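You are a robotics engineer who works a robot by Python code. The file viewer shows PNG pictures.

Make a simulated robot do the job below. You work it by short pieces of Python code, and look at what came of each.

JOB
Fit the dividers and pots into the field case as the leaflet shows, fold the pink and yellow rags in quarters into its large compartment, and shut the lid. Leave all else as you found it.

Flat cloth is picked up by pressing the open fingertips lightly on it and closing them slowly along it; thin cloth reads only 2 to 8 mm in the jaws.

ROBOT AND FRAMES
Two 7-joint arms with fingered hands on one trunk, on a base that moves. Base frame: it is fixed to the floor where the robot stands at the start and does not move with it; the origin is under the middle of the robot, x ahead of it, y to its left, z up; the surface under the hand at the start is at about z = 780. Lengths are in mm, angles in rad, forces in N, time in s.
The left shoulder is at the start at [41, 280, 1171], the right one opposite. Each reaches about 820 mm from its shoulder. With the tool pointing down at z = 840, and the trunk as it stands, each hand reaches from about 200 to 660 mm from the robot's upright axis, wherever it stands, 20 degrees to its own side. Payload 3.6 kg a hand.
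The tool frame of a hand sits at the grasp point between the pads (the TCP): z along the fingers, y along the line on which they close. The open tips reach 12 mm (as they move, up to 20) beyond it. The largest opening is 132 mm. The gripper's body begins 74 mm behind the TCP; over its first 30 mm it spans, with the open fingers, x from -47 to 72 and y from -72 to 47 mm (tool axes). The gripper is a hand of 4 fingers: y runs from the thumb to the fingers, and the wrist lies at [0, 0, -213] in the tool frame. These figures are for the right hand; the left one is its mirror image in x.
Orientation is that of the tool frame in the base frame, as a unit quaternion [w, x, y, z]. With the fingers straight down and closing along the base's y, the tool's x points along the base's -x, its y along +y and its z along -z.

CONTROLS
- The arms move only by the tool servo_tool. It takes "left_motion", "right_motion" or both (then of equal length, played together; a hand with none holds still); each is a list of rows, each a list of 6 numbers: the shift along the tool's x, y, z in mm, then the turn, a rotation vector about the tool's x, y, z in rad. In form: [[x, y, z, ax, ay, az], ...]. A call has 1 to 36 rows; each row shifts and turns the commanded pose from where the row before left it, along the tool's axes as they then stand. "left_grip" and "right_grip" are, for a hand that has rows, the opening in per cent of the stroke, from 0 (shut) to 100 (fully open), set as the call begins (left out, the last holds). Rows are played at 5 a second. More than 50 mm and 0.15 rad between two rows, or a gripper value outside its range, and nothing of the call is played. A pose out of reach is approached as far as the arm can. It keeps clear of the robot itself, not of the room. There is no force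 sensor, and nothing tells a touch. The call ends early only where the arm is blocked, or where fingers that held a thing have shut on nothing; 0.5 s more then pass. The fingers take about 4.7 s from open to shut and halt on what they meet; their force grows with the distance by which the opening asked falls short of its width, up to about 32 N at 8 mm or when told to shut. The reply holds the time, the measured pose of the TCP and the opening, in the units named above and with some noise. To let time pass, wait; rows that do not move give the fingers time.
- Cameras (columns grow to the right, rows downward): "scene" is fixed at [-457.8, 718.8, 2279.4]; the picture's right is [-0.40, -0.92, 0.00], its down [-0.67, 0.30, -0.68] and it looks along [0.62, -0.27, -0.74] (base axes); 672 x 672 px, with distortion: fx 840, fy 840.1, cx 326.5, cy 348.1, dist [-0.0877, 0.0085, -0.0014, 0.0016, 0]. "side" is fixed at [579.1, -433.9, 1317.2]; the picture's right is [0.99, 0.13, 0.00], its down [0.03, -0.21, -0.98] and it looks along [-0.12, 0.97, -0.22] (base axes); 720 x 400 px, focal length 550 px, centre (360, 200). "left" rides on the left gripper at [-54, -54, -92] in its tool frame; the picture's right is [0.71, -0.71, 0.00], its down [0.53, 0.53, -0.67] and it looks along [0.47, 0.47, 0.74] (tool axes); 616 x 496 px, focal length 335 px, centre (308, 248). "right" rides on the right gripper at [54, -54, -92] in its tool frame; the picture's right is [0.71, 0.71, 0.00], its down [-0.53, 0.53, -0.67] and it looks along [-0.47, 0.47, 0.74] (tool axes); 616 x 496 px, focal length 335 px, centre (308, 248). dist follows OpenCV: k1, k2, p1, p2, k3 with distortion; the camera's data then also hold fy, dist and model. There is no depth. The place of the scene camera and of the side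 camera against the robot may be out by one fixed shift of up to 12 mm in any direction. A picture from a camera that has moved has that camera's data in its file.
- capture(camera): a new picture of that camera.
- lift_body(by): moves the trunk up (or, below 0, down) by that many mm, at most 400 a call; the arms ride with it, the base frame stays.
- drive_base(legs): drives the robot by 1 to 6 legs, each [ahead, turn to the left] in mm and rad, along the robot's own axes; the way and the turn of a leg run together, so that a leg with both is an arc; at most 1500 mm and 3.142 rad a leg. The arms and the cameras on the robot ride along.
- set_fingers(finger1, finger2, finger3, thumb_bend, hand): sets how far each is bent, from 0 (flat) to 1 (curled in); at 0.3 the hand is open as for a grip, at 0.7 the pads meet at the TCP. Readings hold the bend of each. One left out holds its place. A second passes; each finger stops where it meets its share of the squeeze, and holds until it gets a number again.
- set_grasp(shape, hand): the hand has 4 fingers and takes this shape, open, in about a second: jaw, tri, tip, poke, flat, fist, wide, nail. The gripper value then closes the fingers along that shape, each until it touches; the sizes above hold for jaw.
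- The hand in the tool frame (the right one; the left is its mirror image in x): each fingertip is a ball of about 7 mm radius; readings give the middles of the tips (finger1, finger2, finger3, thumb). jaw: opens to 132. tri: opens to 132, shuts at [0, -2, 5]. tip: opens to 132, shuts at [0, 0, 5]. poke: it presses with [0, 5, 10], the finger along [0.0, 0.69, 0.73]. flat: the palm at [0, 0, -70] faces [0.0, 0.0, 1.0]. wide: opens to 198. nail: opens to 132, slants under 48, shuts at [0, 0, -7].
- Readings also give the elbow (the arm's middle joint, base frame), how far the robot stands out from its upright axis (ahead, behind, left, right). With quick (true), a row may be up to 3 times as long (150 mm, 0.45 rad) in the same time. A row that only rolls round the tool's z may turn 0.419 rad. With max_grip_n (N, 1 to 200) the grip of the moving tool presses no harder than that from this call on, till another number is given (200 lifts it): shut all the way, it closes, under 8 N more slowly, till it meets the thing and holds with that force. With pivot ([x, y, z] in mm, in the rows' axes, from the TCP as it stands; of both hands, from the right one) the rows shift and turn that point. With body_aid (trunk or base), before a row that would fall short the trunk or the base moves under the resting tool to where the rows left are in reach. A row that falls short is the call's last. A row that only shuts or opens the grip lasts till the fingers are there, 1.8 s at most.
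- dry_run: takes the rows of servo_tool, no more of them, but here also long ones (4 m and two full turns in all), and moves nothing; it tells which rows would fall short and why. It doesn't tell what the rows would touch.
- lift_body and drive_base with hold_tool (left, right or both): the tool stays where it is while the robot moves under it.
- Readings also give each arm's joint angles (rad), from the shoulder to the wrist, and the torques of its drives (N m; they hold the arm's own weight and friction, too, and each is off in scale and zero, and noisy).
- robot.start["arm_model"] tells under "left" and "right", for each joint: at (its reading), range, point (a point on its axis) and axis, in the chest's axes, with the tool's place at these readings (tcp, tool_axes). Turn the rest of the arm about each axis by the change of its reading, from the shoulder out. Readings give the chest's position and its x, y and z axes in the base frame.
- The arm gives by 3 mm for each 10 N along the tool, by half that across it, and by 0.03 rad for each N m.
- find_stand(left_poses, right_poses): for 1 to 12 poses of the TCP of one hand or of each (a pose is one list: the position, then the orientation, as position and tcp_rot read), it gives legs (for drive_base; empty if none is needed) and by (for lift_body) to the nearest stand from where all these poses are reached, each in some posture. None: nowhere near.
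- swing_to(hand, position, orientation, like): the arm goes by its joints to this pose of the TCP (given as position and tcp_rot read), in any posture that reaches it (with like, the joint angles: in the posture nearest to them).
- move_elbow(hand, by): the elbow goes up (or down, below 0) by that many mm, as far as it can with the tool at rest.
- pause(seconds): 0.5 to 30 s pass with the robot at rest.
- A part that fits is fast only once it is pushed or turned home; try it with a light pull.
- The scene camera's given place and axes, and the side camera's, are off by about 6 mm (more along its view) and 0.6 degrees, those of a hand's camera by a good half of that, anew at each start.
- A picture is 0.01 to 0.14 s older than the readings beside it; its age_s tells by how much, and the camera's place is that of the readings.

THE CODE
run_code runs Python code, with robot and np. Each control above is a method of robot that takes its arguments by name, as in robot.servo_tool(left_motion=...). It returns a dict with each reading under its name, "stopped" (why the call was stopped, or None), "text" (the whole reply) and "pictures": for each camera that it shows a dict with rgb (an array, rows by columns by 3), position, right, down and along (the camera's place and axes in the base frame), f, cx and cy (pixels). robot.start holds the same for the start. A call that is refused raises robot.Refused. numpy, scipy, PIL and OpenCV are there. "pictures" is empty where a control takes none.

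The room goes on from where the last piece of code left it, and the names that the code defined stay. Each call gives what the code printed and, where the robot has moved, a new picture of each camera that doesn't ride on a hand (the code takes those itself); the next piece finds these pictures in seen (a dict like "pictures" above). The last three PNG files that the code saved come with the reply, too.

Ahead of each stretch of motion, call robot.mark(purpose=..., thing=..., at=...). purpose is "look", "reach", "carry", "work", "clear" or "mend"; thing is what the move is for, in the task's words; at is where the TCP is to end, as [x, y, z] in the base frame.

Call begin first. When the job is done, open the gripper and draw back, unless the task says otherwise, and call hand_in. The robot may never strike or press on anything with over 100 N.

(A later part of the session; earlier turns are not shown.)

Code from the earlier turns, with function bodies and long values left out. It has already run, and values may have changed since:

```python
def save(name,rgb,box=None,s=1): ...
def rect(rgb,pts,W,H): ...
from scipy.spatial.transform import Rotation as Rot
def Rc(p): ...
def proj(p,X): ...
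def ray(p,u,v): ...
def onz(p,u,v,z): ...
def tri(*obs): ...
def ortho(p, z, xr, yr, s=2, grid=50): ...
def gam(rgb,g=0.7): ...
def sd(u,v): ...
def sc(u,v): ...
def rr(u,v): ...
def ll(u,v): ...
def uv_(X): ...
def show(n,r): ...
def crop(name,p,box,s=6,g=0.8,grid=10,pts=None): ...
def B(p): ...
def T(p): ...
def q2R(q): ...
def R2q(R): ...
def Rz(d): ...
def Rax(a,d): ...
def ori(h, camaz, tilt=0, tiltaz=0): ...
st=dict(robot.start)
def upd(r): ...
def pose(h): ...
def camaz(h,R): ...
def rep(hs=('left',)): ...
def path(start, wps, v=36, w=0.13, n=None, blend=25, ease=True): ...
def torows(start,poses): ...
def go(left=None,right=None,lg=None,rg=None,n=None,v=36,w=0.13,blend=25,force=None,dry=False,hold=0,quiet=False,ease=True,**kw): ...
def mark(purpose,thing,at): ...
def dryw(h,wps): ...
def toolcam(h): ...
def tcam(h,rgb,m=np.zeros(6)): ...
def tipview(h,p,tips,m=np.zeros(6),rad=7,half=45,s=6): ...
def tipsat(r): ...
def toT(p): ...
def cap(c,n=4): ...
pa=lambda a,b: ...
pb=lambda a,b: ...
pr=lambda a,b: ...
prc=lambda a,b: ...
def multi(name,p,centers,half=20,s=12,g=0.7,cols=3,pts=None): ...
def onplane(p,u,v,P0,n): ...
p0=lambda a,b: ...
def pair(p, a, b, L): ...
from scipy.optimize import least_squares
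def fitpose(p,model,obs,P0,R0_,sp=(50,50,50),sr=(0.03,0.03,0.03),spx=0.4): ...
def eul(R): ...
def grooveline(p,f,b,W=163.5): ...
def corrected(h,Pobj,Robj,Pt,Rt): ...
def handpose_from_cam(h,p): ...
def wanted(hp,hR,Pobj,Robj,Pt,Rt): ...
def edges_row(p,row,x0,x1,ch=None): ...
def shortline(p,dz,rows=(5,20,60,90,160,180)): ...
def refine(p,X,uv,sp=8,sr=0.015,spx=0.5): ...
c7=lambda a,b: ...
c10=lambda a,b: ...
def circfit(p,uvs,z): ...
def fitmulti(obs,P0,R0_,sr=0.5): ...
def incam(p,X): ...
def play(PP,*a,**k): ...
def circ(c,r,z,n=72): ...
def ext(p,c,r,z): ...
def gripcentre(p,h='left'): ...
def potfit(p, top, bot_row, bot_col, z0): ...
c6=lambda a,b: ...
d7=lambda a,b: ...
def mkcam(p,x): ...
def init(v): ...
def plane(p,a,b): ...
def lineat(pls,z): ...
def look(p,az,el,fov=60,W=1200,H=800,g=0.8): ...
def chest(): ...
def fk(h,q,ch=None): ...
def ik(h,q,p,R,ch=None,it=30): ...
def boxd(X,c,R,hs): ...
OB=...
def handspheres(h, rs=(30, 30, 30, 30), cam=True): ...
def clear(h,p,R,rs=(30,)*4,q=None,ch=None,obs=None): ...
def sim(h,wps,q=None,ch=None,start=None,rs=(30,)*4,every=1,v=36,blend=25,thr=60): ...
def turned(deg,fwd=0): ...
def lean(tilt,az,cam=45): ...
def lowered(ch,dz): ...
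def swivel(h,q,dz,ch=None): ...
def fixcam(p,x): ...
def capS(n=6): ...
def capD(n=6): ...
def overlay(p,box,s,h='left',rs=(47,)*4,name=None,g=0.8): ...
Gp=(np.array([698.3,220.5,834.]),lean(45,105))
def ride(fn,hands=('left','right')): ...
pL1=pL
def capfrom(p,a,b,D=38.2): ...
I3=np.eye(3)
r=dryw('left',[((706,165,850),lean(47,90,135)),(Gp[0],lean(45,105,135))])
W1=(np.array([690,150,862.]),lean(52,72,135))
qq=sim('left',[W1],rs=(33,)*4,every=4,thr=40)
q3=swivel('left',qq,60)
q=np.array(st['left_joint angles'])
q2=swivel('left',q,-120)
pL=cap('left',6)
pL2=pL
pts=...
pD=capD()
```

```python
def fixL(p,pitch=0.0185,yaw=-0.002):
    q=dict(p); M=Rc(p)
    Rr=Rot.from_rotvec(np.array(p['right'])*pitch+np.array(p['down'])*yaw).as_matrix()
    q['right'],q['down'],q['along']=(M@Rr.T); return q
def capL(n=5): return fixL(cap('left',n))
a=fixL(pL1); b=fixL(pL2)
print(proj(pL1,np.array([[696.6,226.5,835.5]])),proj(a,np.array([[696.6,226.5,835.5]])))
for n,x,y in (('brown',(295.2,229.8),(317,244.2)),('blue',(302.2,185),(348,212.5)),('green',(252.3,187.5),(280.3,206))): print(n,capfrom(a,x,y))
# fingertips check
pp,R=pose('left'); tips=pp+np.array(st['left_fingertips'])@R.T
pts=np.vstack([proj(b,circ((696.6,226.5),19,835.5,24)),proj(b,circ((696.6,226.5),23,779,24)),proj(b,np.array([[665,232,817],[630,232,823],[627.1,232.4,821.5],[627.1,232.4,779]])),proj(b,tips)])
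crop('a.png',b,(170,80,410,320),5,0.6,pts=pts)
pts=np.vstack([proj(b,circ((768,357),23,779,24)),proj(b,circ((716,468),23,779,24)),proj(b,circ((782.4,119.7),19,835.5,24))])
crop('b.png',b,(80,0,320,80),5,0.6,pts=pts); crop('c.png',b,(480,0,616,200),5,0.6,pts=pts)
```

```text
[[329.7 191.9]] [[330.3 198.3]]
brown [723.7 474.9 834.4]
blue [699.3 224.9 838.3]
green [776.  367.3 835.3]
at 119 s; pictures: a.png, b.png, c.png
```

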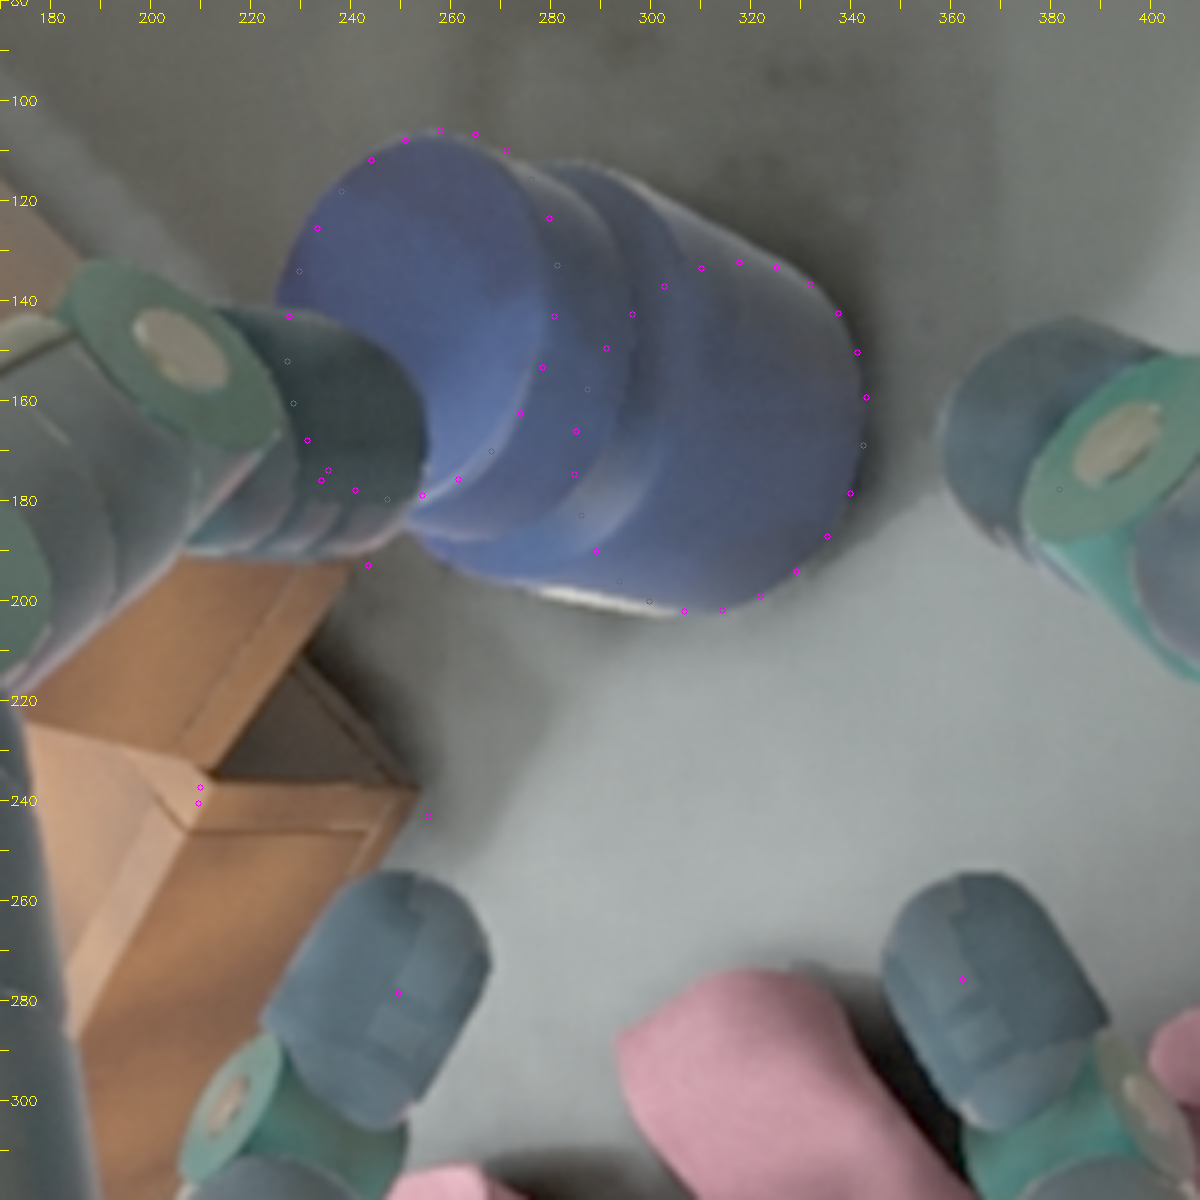

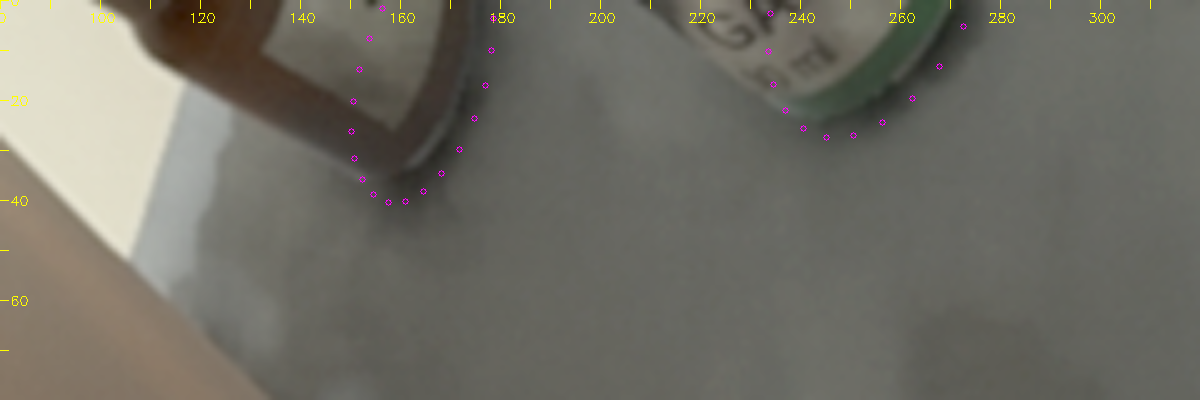

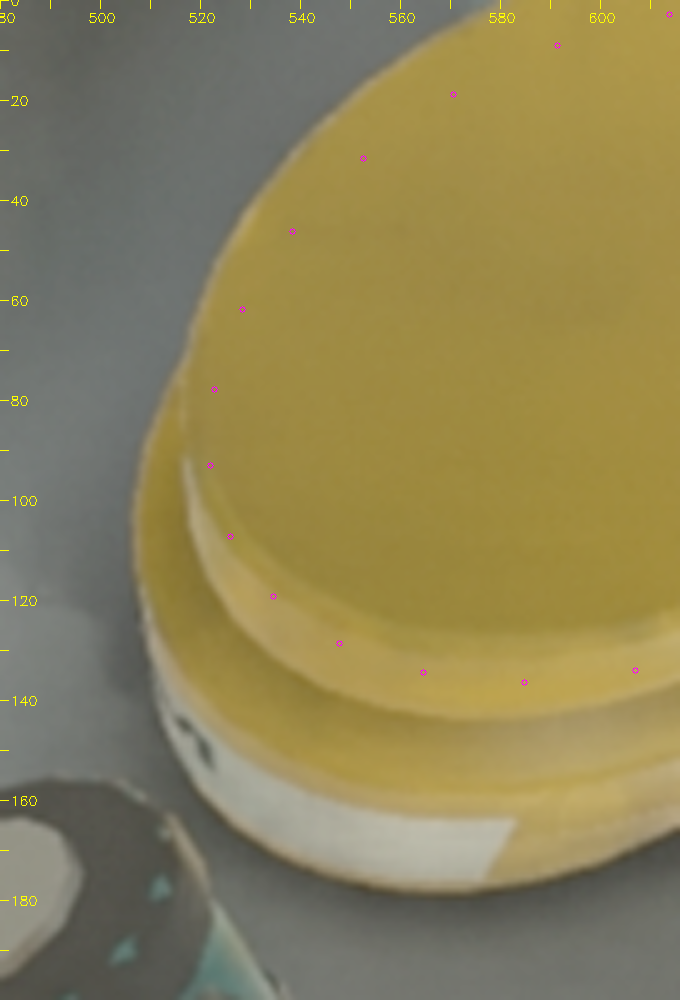

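```python
Gp=(np.array([698.2,222.8,833.5]),lean(46,104,135))
q=np.array(st['left_joint angles'])
for dz in (-30,-40,-50):
    q2=swivel('left',q,dz); print('--',dz,q2.round(2))
    sim('left',[((702,188,841),lean(48,97,135)),Gp],q2,rs=(33,33,54,33),every=2,thr=20)
r=upd(robot.move_elbow(hand='left',by=-45)); rep()
r=upd(robot.set_fingers(finger3=0.415,hand='left')); print(st['left_bend'],st['left_fingertips']); rep()
sim('left',[((702,188,841),lean(48,97,135)),Gp],rs=(33,33,54,33),every=1,thr=20)
```

```text
-- -30 [ 1.1  0.9 -1.3  1.3 -2.3  1.9  0.9]
0 [692. 155. 859.] elb [ 508.  224. 1097.] q [1.07, 0.91, -1.32, 1.2, -2.25, 1.92, 0.88] e0.000 {}
2 [698. 175. 848.] elb [ 506.  210. 1088.] q [1.06, 0.86, -1.27, 0.96, -2.18, 1.91, 0.9] e0.000 {'shelf': (13, 'fore54'), 'table': (18, 'hand18')}
4 [700. 207. 837.] elb [ 504.  207. 1081.] q [1.04, 0.84, -1.22, 0.74, -2.12, 1.88, 0.9] e0.000 {'lid': (14, 'hand4'), 'shelf': (8, 'fore55'), 'table': (8, 'hand18')}
5 [698. 223. 834.] elb [ 504.  217. 1081.] q [1.02, 0.86, -1.2, 0.73, -2.1, 1.87, 0.92] e0.000 {'lid': (7, 'hand9'), 'shelf': (6, 'fore55'), 'table': (5, 'hand18')}
-- -40 [ 1.   0.9 -1.2  1.3 -2.3  2.   0.8]
0 [692. 155. 859.] elb [ 505.  226. 1087.] q [1.03, 0.9, -1.23, 1.2, -2.31, 1.95, 0.85] e0.000 {}
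2 [698. 175. 848.] elb [ 504.  212. 1080.] q [1.03, 0.85, -1.18, 0.96, -2.25, 1.93, 0.87] e0.000 {'shelf': (16, 'fore54'), 'table': (18, 'hand18')}
4 [700. 207. 837.] elb [ 502.  208. 1075.] q [1.01, 0.83, -1.13, 0.74, -2.19, 1.9, 0.89] e0.000 {'lid': (14, 'hand4'), 'shelf': (10, 'fore55'), 'table': (8, 'hand18')}
5 [698. 223. 834.] elb [ 502.  218. 1075.] q [0.99, 0.85, -1.11, 0.73, -2.17, 1.89, 0.9] e0.000 {'lid': (7, 'hand9'), 'shelf': (9, 'fore55'), 'table': (5, 'hand18')}
-- -50 [ 1.   0.9 -1.2  1.3 -2.4  2.   0.8]
0 [692. 155. 859.] elb [ 503.  228. 1079.] q [0.99, 0.89, -1.16, 1.2, -2.37, 1.97, 0.82] e0.000 {}
2 [698. 175. 848.] elb [ 501.  213. 1073.] q [1.0, 0.84, -1.11, 0.96, -2.32, 1.96, 0.85] e0.000 {'shelf': (18, 'fore54'), 'table': (18, 'hand18')}
4 [700. 207. 837.] elb [ 500.  209. 1070.] q [0.99, 0.82, -1.05, 0.74, -2.26, 1.92, 0.87] e0.000 {'lid': (14, 'hand4'), 'shelf': (13, 'fore55'), 'table': (8, 'hand18')}
5 [698. 223. 834.] elb [ 500.  218. 1069.] q [0.97, 0.84, -1.03, 0.73, -2.24, 1.91, 0.88] e0.000 {'lid': (7, 'hand9'), 'shelf': (11, 'fore55'), 'table': (5, 'hand18')}
left T [689.3 151.  862.9] az 13.9 z [0.24, 0.753, -0.613] w 55.3 err [-0.7  1.   0.9] 0.007 j [1.02, 0.92, -1.23, 1.27, -2.34, 1.96, 0.84] elb [ 505.6  231.  1089.1]
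t 120.1 stopped None
[0.54, 0.54, 0.41, 0.53] [[-33.6, -0.4, 4.8], [-0.2, 33.8, 4.9], [53.8, 0.6, 5.4], [0.2, -33.9, 3.9]]
left T [689.3 150.5 862.8] az 13.7 z [0.243, 0.753, -0.612] w 32.7 err [-0.7  0.5  0.8] 0.007 j [1.02, 0.92, -1.24, 1.27, -2.33, 1.96, 0.84] elb [ 505.6  231.  1089.1]
t 121.0 stopped None
0 [692. 155. 859.] elb [ 505.  227. 1086.] q [1.02, 0.9, -1.23, 1.2, -2.32, 1.95, 0.85] e0.000 {}
1 [695. 165. 854.] elb [ 504.  220. 1082.] q [1.02, 0.88, -1.2, 1.09, -2.29, 1.95, 0.86] e0.000 {}
2 [698. 175. 848.] elb [ 503.  212. 1079.] q [1.02, 0.85, -1.18, 0.96, -2.26, 1.94, 0.87] e0.000 {'shelf': (16, 'fore54'), 'table': (18, 'hand18')}
3 [701. 186. 843.] elb [ 502.  202. 1076.] q [1.03, 0.82, -1.15, 0.82, -2.23, 1.92, 0.87] e0.000 {'shelf': (12, 'fore54'), 'table': (13, 'hand18')}
4 [700. 207. 837.] elb [ 502.  208. 1075.] q [1.01, 0.83, -1.12, 0.74, -2.2, 1.9, 0.88] e0.000 {'lid': (14, 'hand4'), 'shelf': (10, 'fore55'), 'table': (8, 'hand18')}
5 [698. 223. 834.] elb [ 501.  218. 1074.] q [0.99, 0.85, -1.1, 0.73, -2.18, 1.9, 0.9] e0.000 {'lid': (7, 'hand9'), 'shelf': (9, 'fore55'), 'table': (5, 'hand18')}
at 121 s; pictures: scene, side
```

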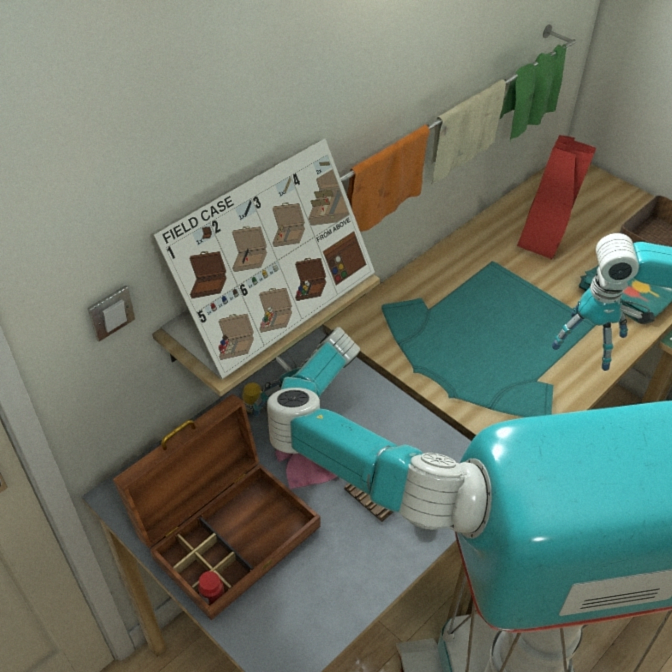

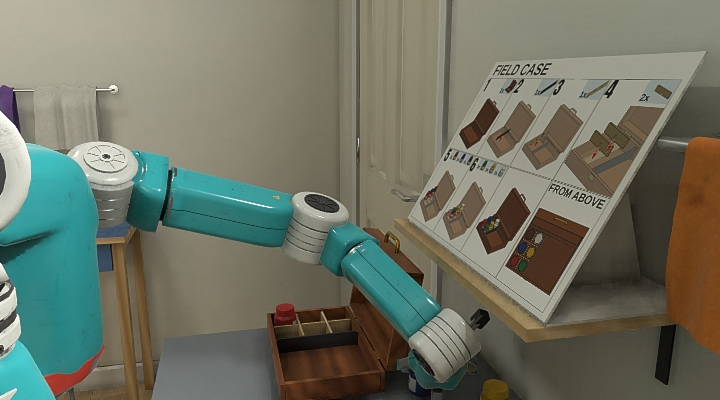

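```python
go(left=[((702,194,839.5),lean(47.5,99,135))],v=25,w=0.11)
pL=capL(); pp,R=pose('left'); tips=pp+np.array(st['left_fingertips'])@R.T
pts=np.vstack([proj(pL,circ((696.6,226.5),19,835.5,24)),proj(pL,circ((696.6,226.5),23,779,24)),proj(pL,np.array([[665,232,817],[630,232,823],[627.1,232.4,821.5],[627.1,232.4,779]])),proj(pL,tips)])
crop('a.png',pL,(140,60,440,360),4,0.6,pts=pts)
pD=capD(); overlay(pD,(280,140,560,400),4,rs=(33,33,54,33),name='b.png')
sim('left',[Gp],rs=(33,33,54,33),every=1,thr=20)
```

```text
left T [701.3 195.4 839.9] az 43.2 z [-0.116, 0.731, -0.673] w 32.7 err [-0.7  1.4  0.4] 0.006 j [1.07, 0.83, -1.25, 0.75, -2.11, 1.88, 0.91] elb [ 504.4  199.5 1084.9]
t 122.6 stopped None
0 [698. 223. 834.] elb [ 504.  217. 1082.] q [1.03, 0.87, -1.22, 0.73, -2.08, 1.86, 0.92] e0.000 {'lid': (7, 'hand9'), 'shelf': (5, 'fore55'), 'table': (5, 'hand18')}
at 123 s; pictures: scene, side, a.png, b.png
```

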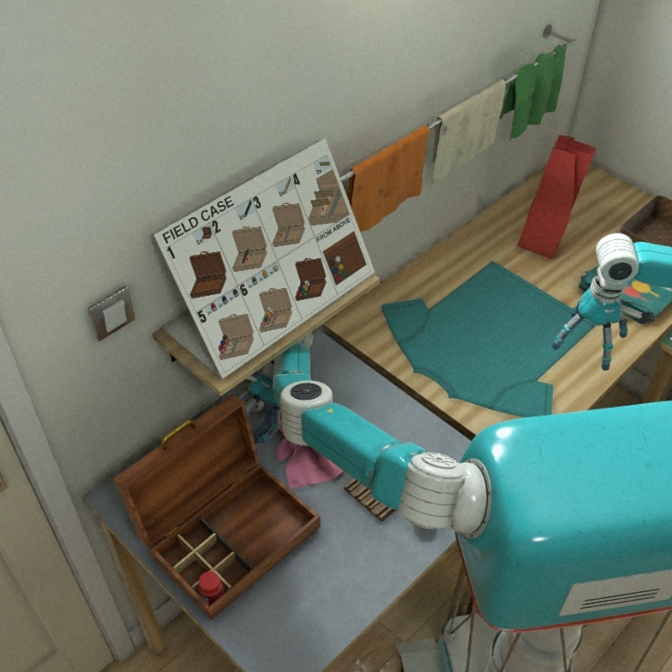

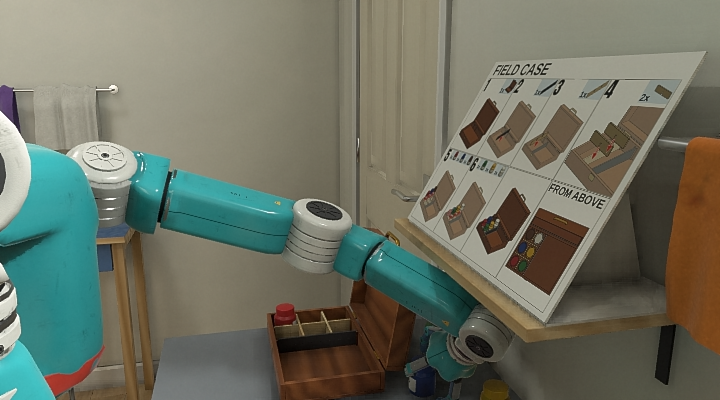

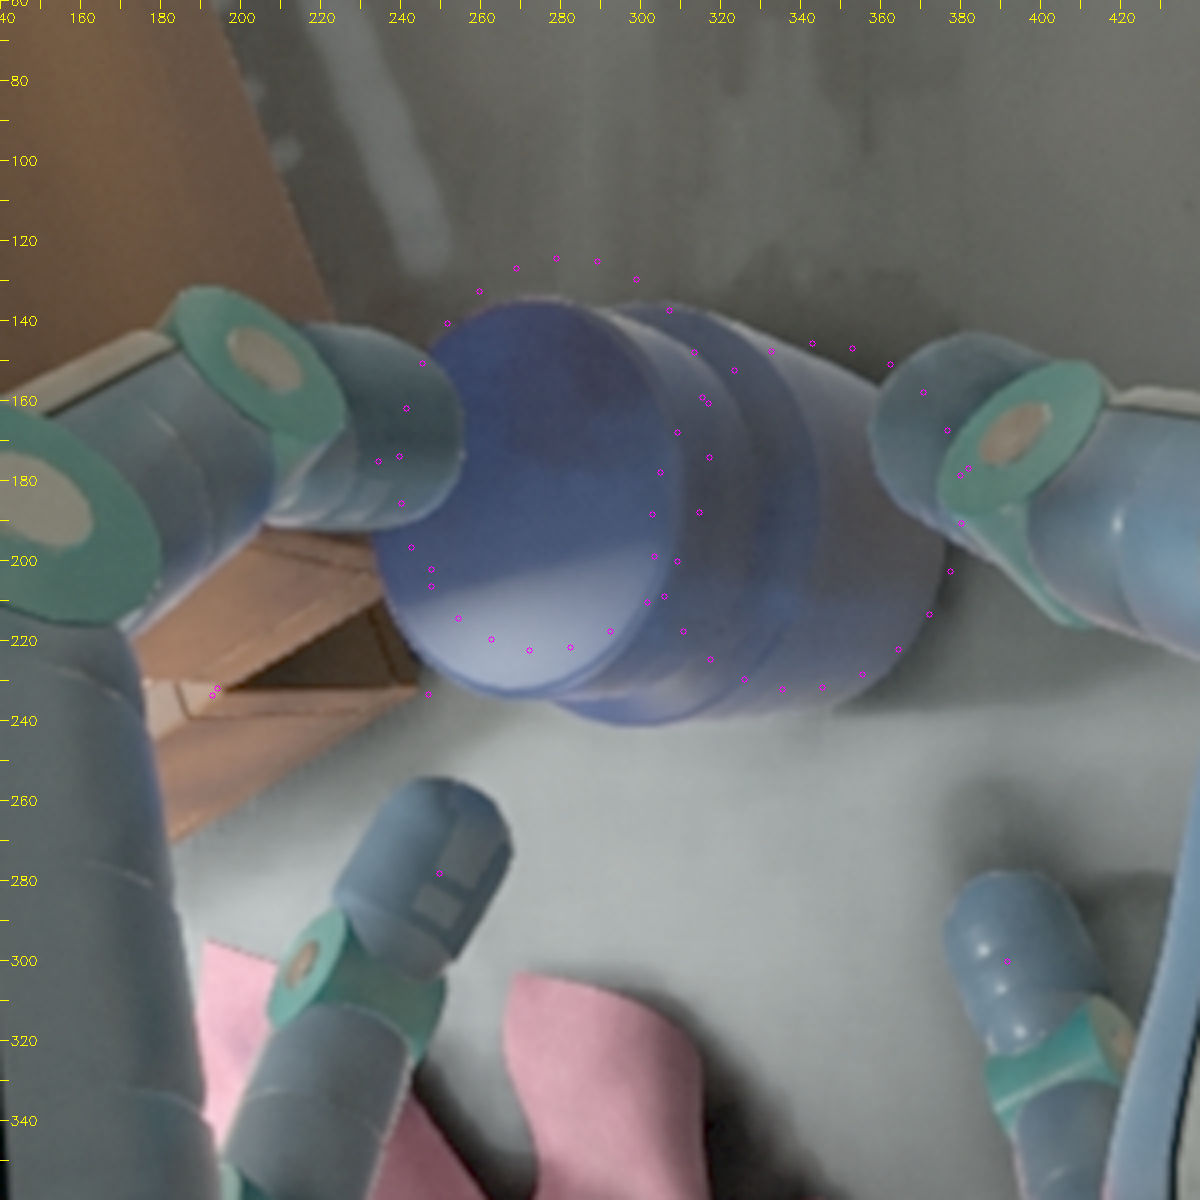

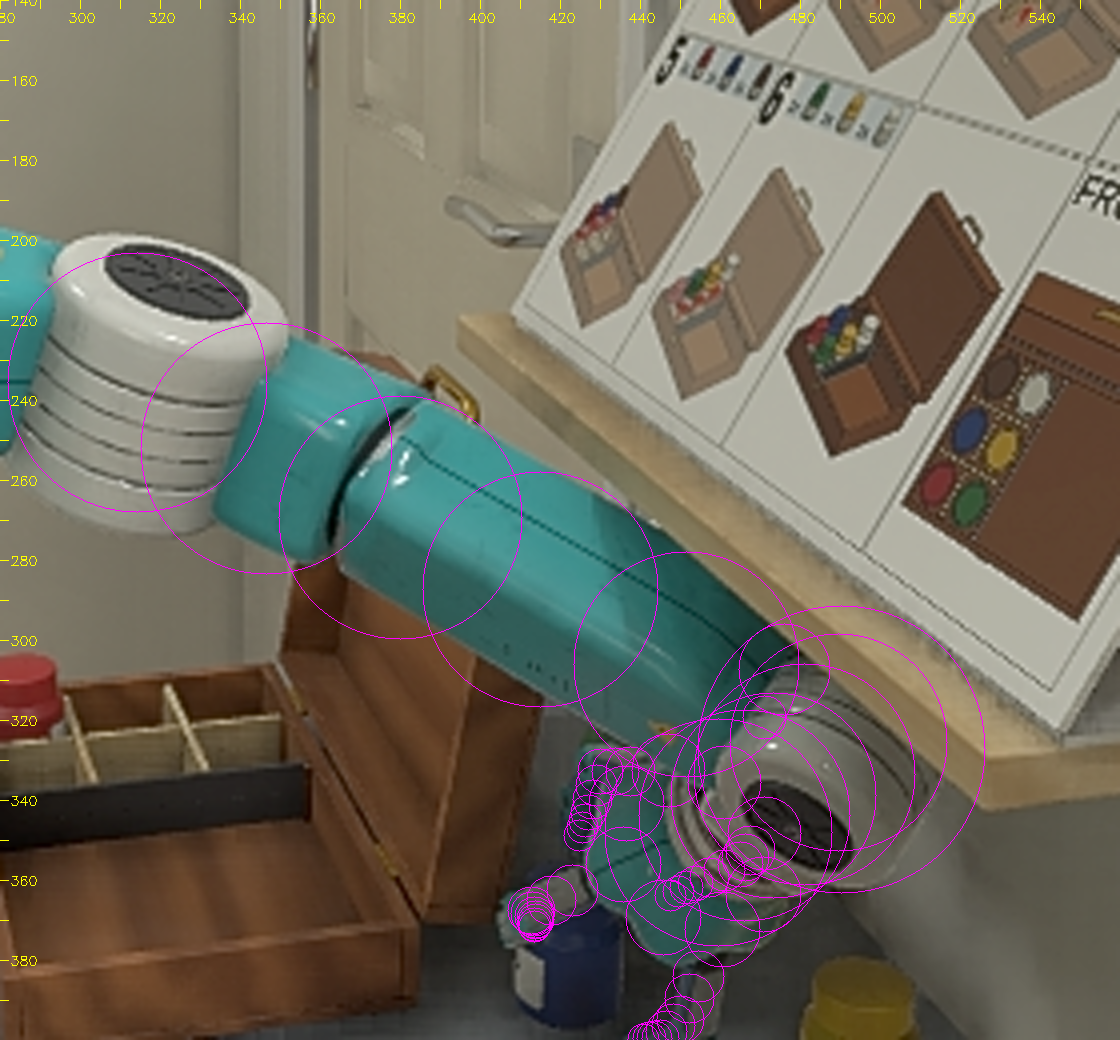

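```python
def capfit(p,top,x0,r=19.1):
    top=np.array(top,float); m=~np.isnan(top)
    s=least_squares(lambda x:(ext(p,x[:2],r,x[2])-top)[m],np.array(x0,float)); return s.x,s.fun.round(1)
print(capfit(pL,[233,310.5,134,232],[696,226,835]))
print(least_squares(lambda x:ext(pL,x,19.1,835.5)-[233,310.5,134,232],[696,226]).x)
print('foot',least_squares(lambda x:ext(pL,x,23,779)[[1,3]]-[376.5,238],[696,226]).x)
print(ext(pL,(696.6,226.5),19.1,835.5), pL['position'])
```

```text
(array([692.9, 224.2, 836.9]), array([ 0.2, -0.1, -0.1,  0.1]))
[692.1 224.8]
foot [693.4 224.7]
[239.5 317.9 124.3 222.9] [760.1 172.3 942.5]
at 123 s; pictures: none, as the robot has not moved
```

```python
Gp=(np.array([694.7,220.4,833.2]),lean(47,102,135))
sim('left',[Gp],rs=(33,33,54,33),every=1,thr=20)
go(left=[Gp],n=3)
pL=capL(); pp,R=pose('left'); tips=pp+np.array(st['left_fingertips'])@R.T; print(tips.round(1))
pts=np.vstack([proj(pL,circ((693,224.3),19,836.8,24)),proj(pL,circ((693,224.3),23,780,24)),proj(pL,tips)])
crop('a.png',pL,(140,80,440,380),4,0.6,pts=pts)
pD=capD(); crop('b.png',pD,(360,240,540,400),6,0.7)
```

```text
0 [695. 220. 833.] elb [ 504.  221. 1082.] q [1.02, 0.88, -1.23, 0.79, -2.08, 1.87, 0.94] e0.000 {'lid': (4, 'hand6'), 'shelf': (9, 'fore55'), 'table': (4, 'hand18')}
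left T [693.9 221.2 833.9] az 46.5 z [-0.15, 0.716, -0.682] w 32.7 err [-0.8  0.8  0.7] 0.005 j [1.02, 0.89, -1.23, 0.82, -2.08, 1.88, 0.95] elb [ 504.6  225.1 1083.8]
t 123.4 stopped None
[[688.7 247.1 855.2]
 [660.1 217.8 830.5]
 [700.4 189.1 790.9]
 [726.5 231.  831.3]]
at 123 s; pictures: scene, side, a.png, b.png
```

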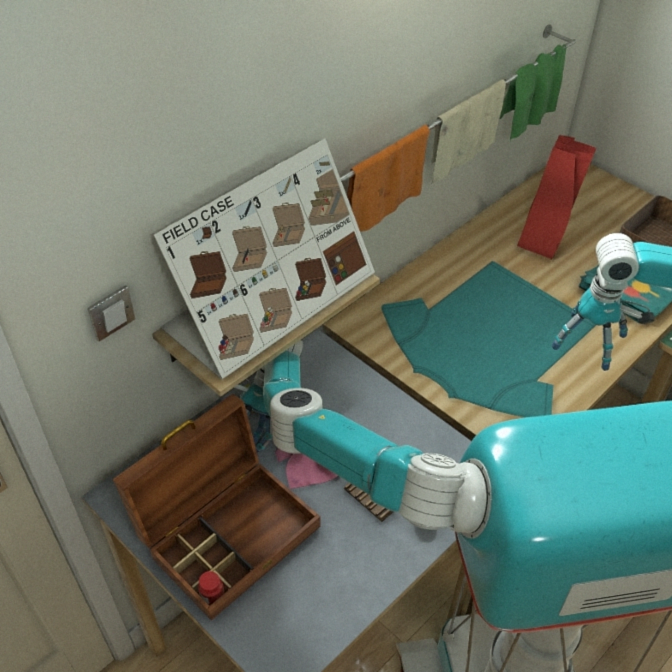

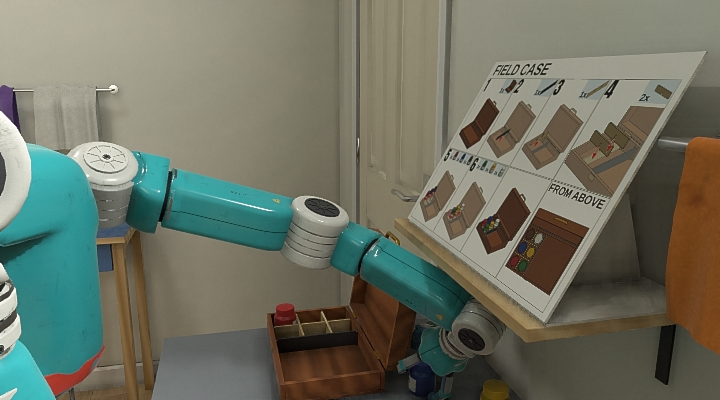

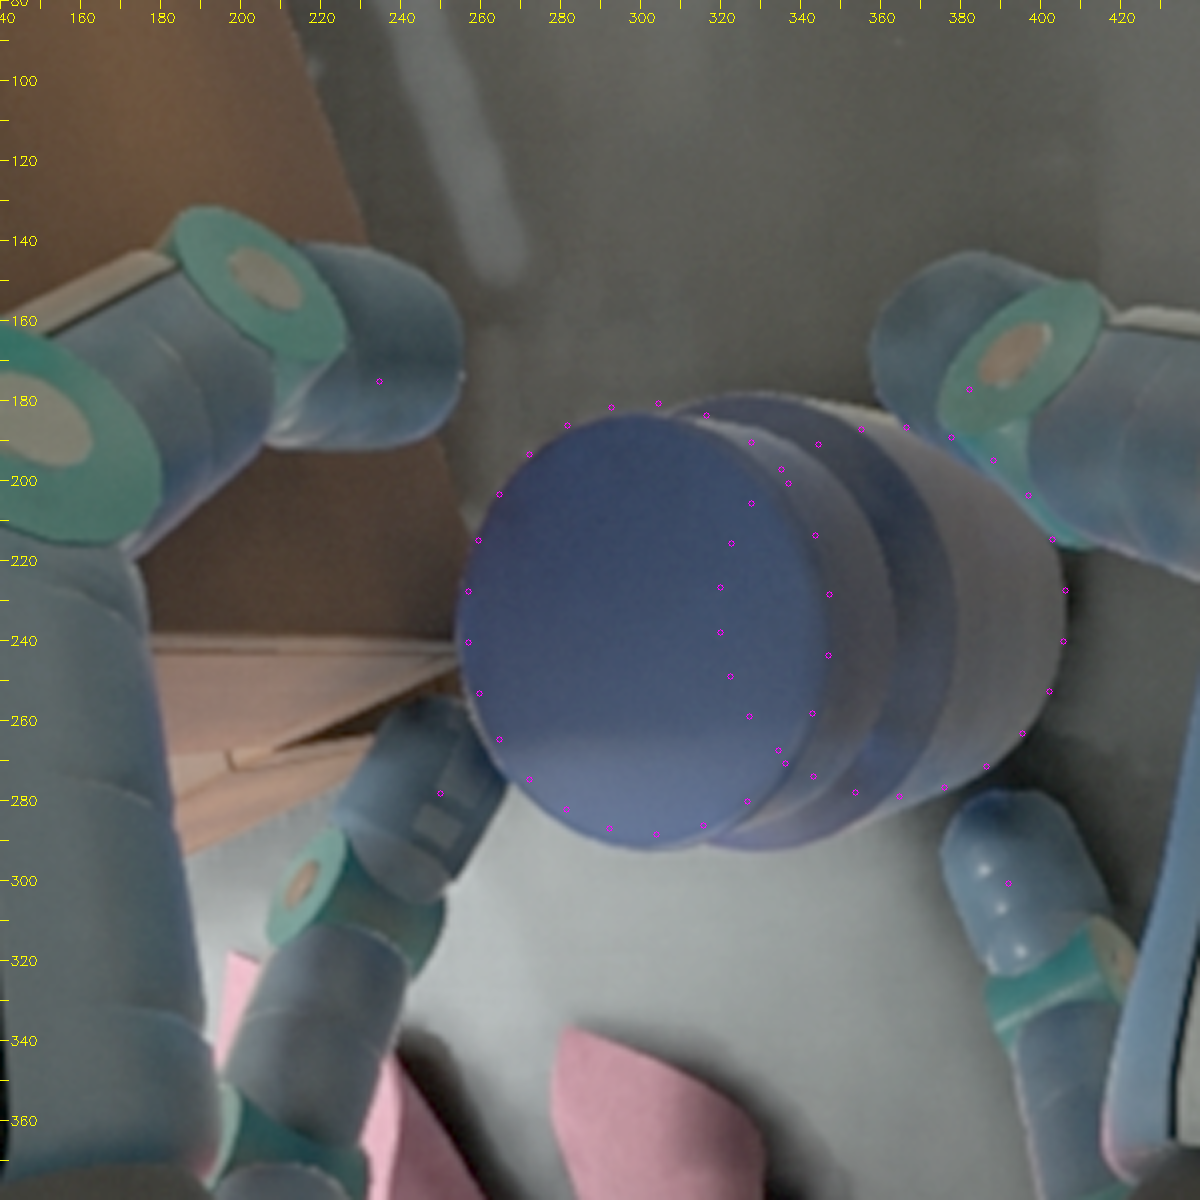

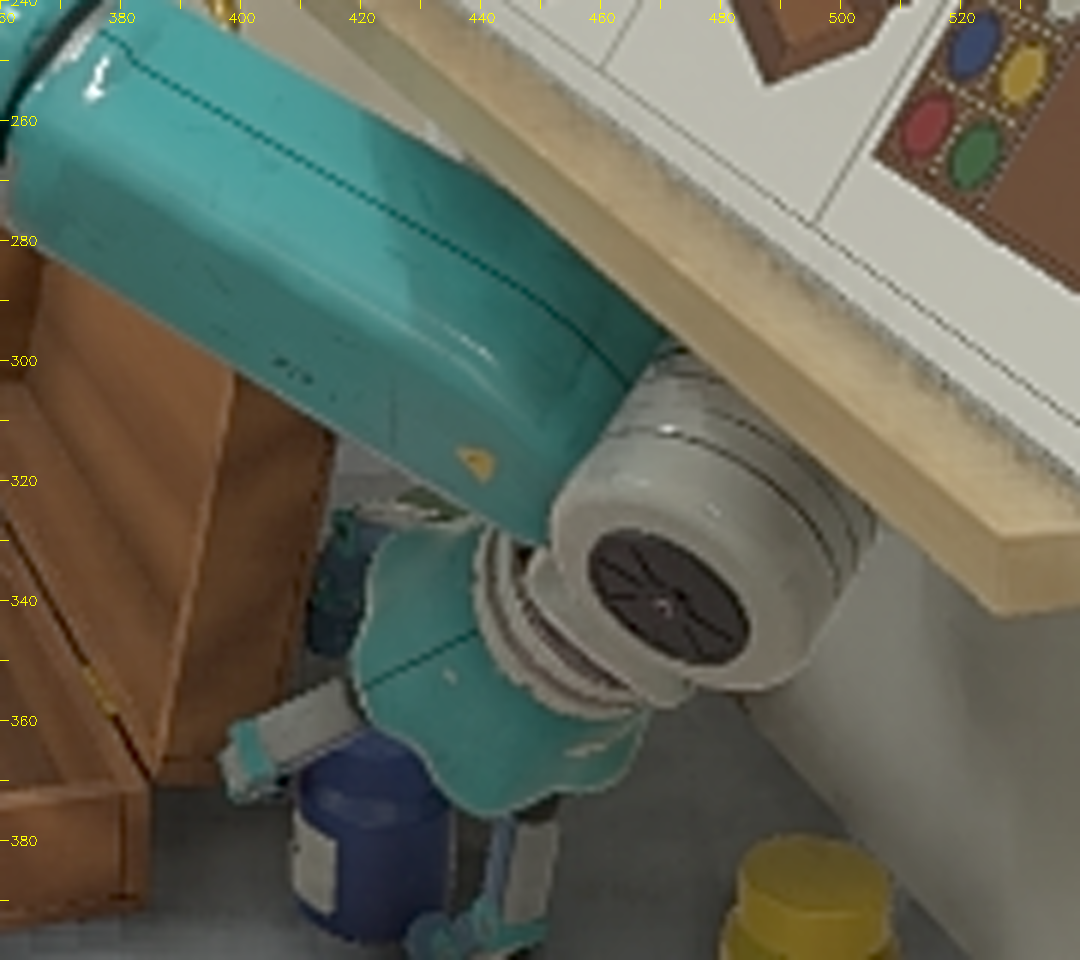

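```python
print(capfit(pL,[253.7,345,183,292.3],[696,226,835]))
r=upd(robot.set_fingers(finger2=0.7,thumb_bend=0.7,hand='left')); print(r['text']); rep()
pL=capL(); pp,R=pose('left'); tips=pp+np.array(st['left_fingertips'])@R.T; print(tips.round(1))
pts=np.vstack([proj(pL,circ((692,223.8),19,837.3,24)),proj(pL,tips)])
crop('a.png',pL,(140,80,440,380),4,0.6,pts=pts)
```

```text
(array([692.3, 223.5, 838.2]), array([-0.1,  0.1,  0.1, -0.1]))
time_s: 124.7
left_position: [576.8, 444.4, 835.5]
left_tcp_rot: [-0.195, 0.803, -0.442, -0.35]
left_gripper_width: 20.7
left_shape: fingers
left_bend: [0.54, 0.53, 0.41, 0.7]
left_fingertips: [[-33.6, -0.4, 4.8], [-0.4, 30.5, 10.6], [53.8, 0.6, 5.4], [-0.3, -10.9, 7.9]]
left_joint angles: [1.025, 0.892, -1.23, 0.812, -2.082, 1.885, 0.948]
left_joint torques: [11.33, 6.7, 2.14, -0.16, 0.13, 0.32, 0.05]
left_elbow: [397.1, 383.1, 1085.0]
right_position: [360.2, -231.3, 1072.6]
right_tcp_rot: [0.003, 0.096, 0.995, 0.0]
right_gripper_width: 131.9
right_shape: jaw
right_bend: [0.3, 0.3, 0.3, 0.3]
right_fingertips: [[71.5, -0.6, 5.2], [0.0, 71.6, 4.8], [-71.9, 0.1, 4.6], [0.7, -73.0, 4.6]]
right_joint angles: [1.583, 0.862, -1.094, 1.876, 1.773, -1.728, -0.283]
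right_joint torques: [9.39, 2.57, 4.58, -0.81, 0.06, 0.0, 0.15]
right_elbow: [203.1, -470.1, 1235.9]
trunk travel left (down, up): [-441.0, 235.0]
robot x, y, heading: [3.2, 12.5, -0.276]
stands out: [610.0, 250.0, 610.0, 470.0]
chest position: [8.0, 10.9, 1164.0]
chest axes: [[0.9621, -0.2716, -0.0243], [0.2717, 0.9624, 0.0002], [0.0234, -0.0068, 0.9997]]
left T [694.  220.3 835.5] az 46.5 z [-0.153, 0.718, -0.679] w 20.7 err [-0.7 -0.1  2.3] 0.007 j [1.02, 0.89, -1.23, 0.81, -2.08, 1.88, 0.95] elb [ 504.2  224.2 1085. ]
t 124.7 stopped None
[[688.7 246.1 856.9]
 [662.5 221.7 828.5]
 [700.5 188.4 792.3]
 [703.4 228.5 830.4]]
at 125 s; pictures: scene, side, a.png
```

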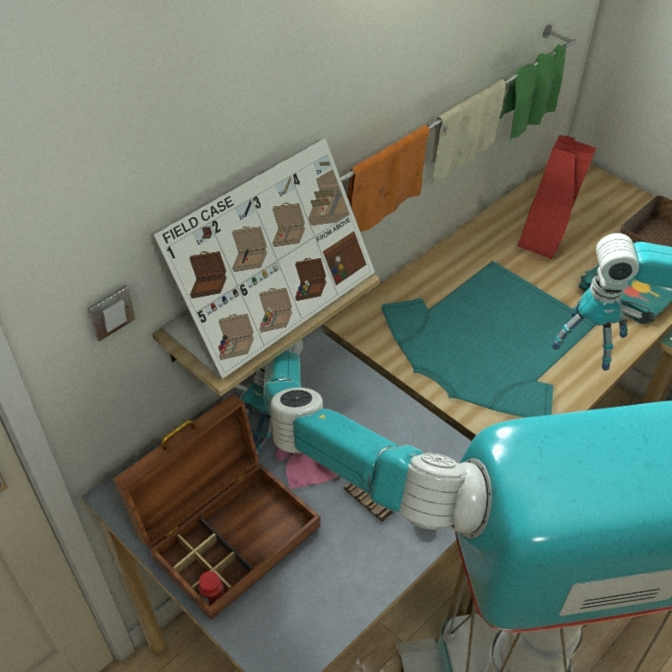

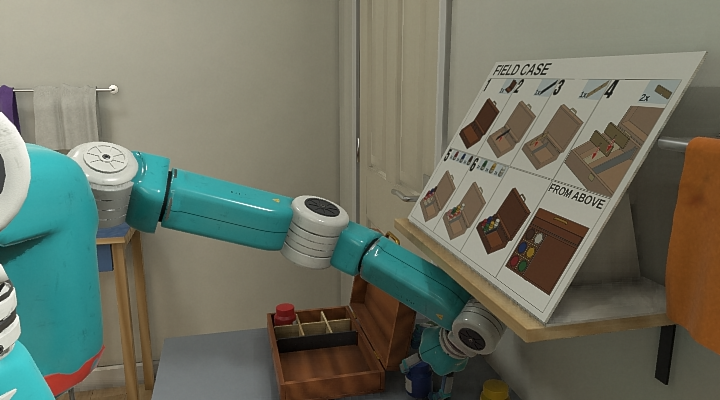

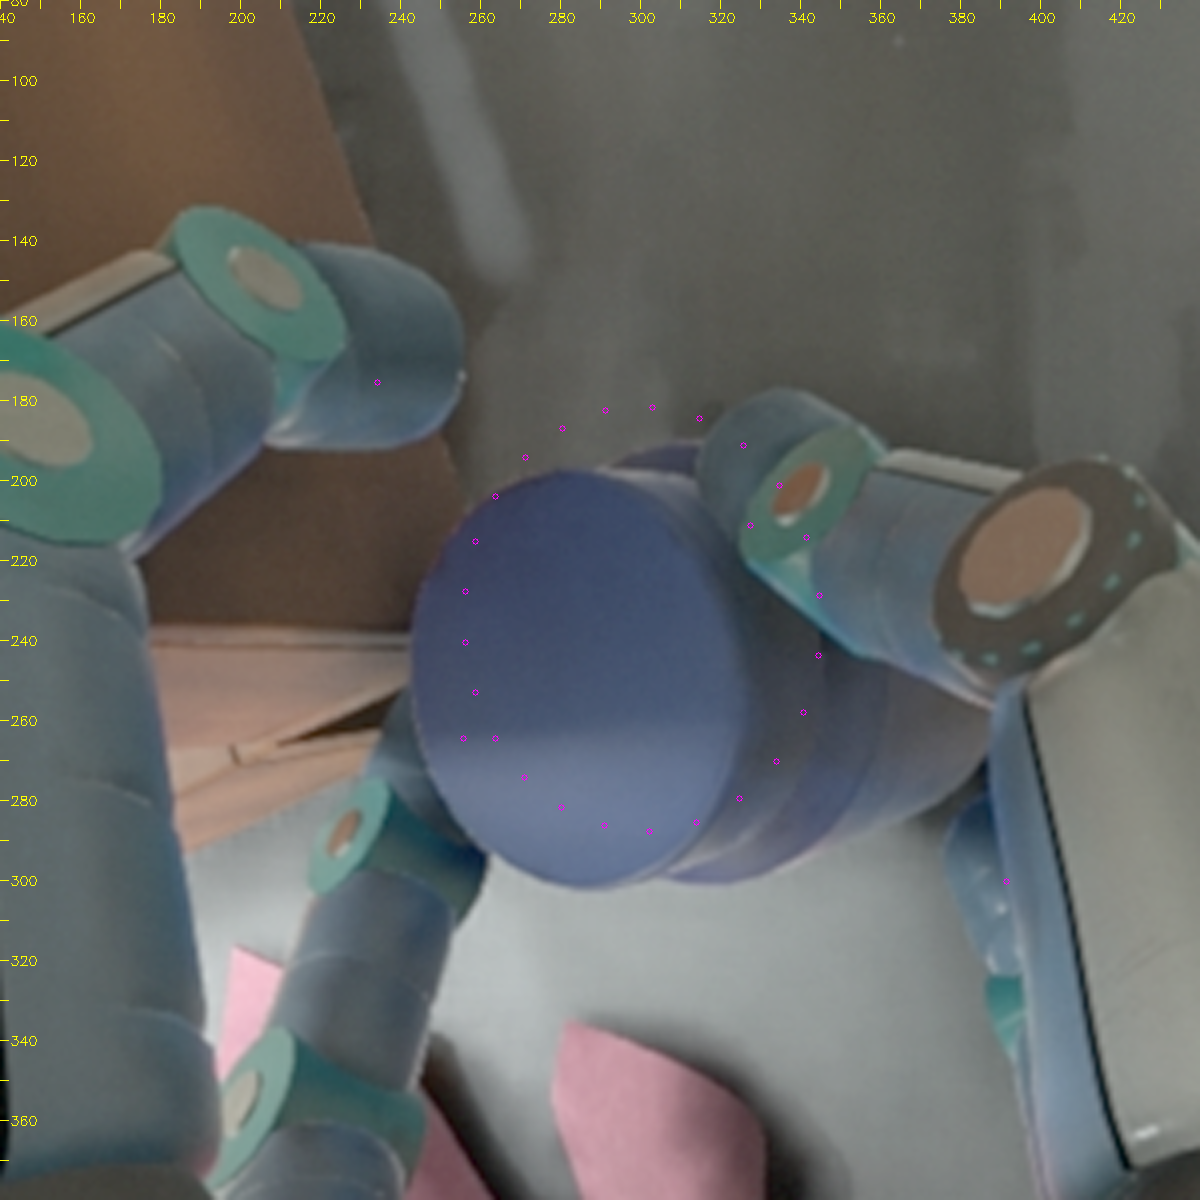

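```python
pL=capL(8); pL3=pL
c,res=capfit(pL,[242.5,327,197.5,302],[690,222,835]); print(c,res)
pts=np.vstack([proj(pL,circ(c[:2],19.1,c[2],36)),proj(pL,circ(c[:2],19.1,c[2]-14,36)),proj(pL,circ(c[:2],23,c[2]-20,36)),proj(pL,circ(c[:2],23,c[2]-56,36))])
crop('a.png',pL,(210,160,410,330),6,0.5,pts=pts)
pD=capD(); crop('b.png',pD,(385,330,465,400),14,0.6,pts=np.vstack([proj(pD,circ((696.6,226.5),23,779,24))]))
```

```text
[684.1 221.  838.2] [-0.3  0.3  0.2 -0.2]
at 125 s; pictures: a.png, b.png
```

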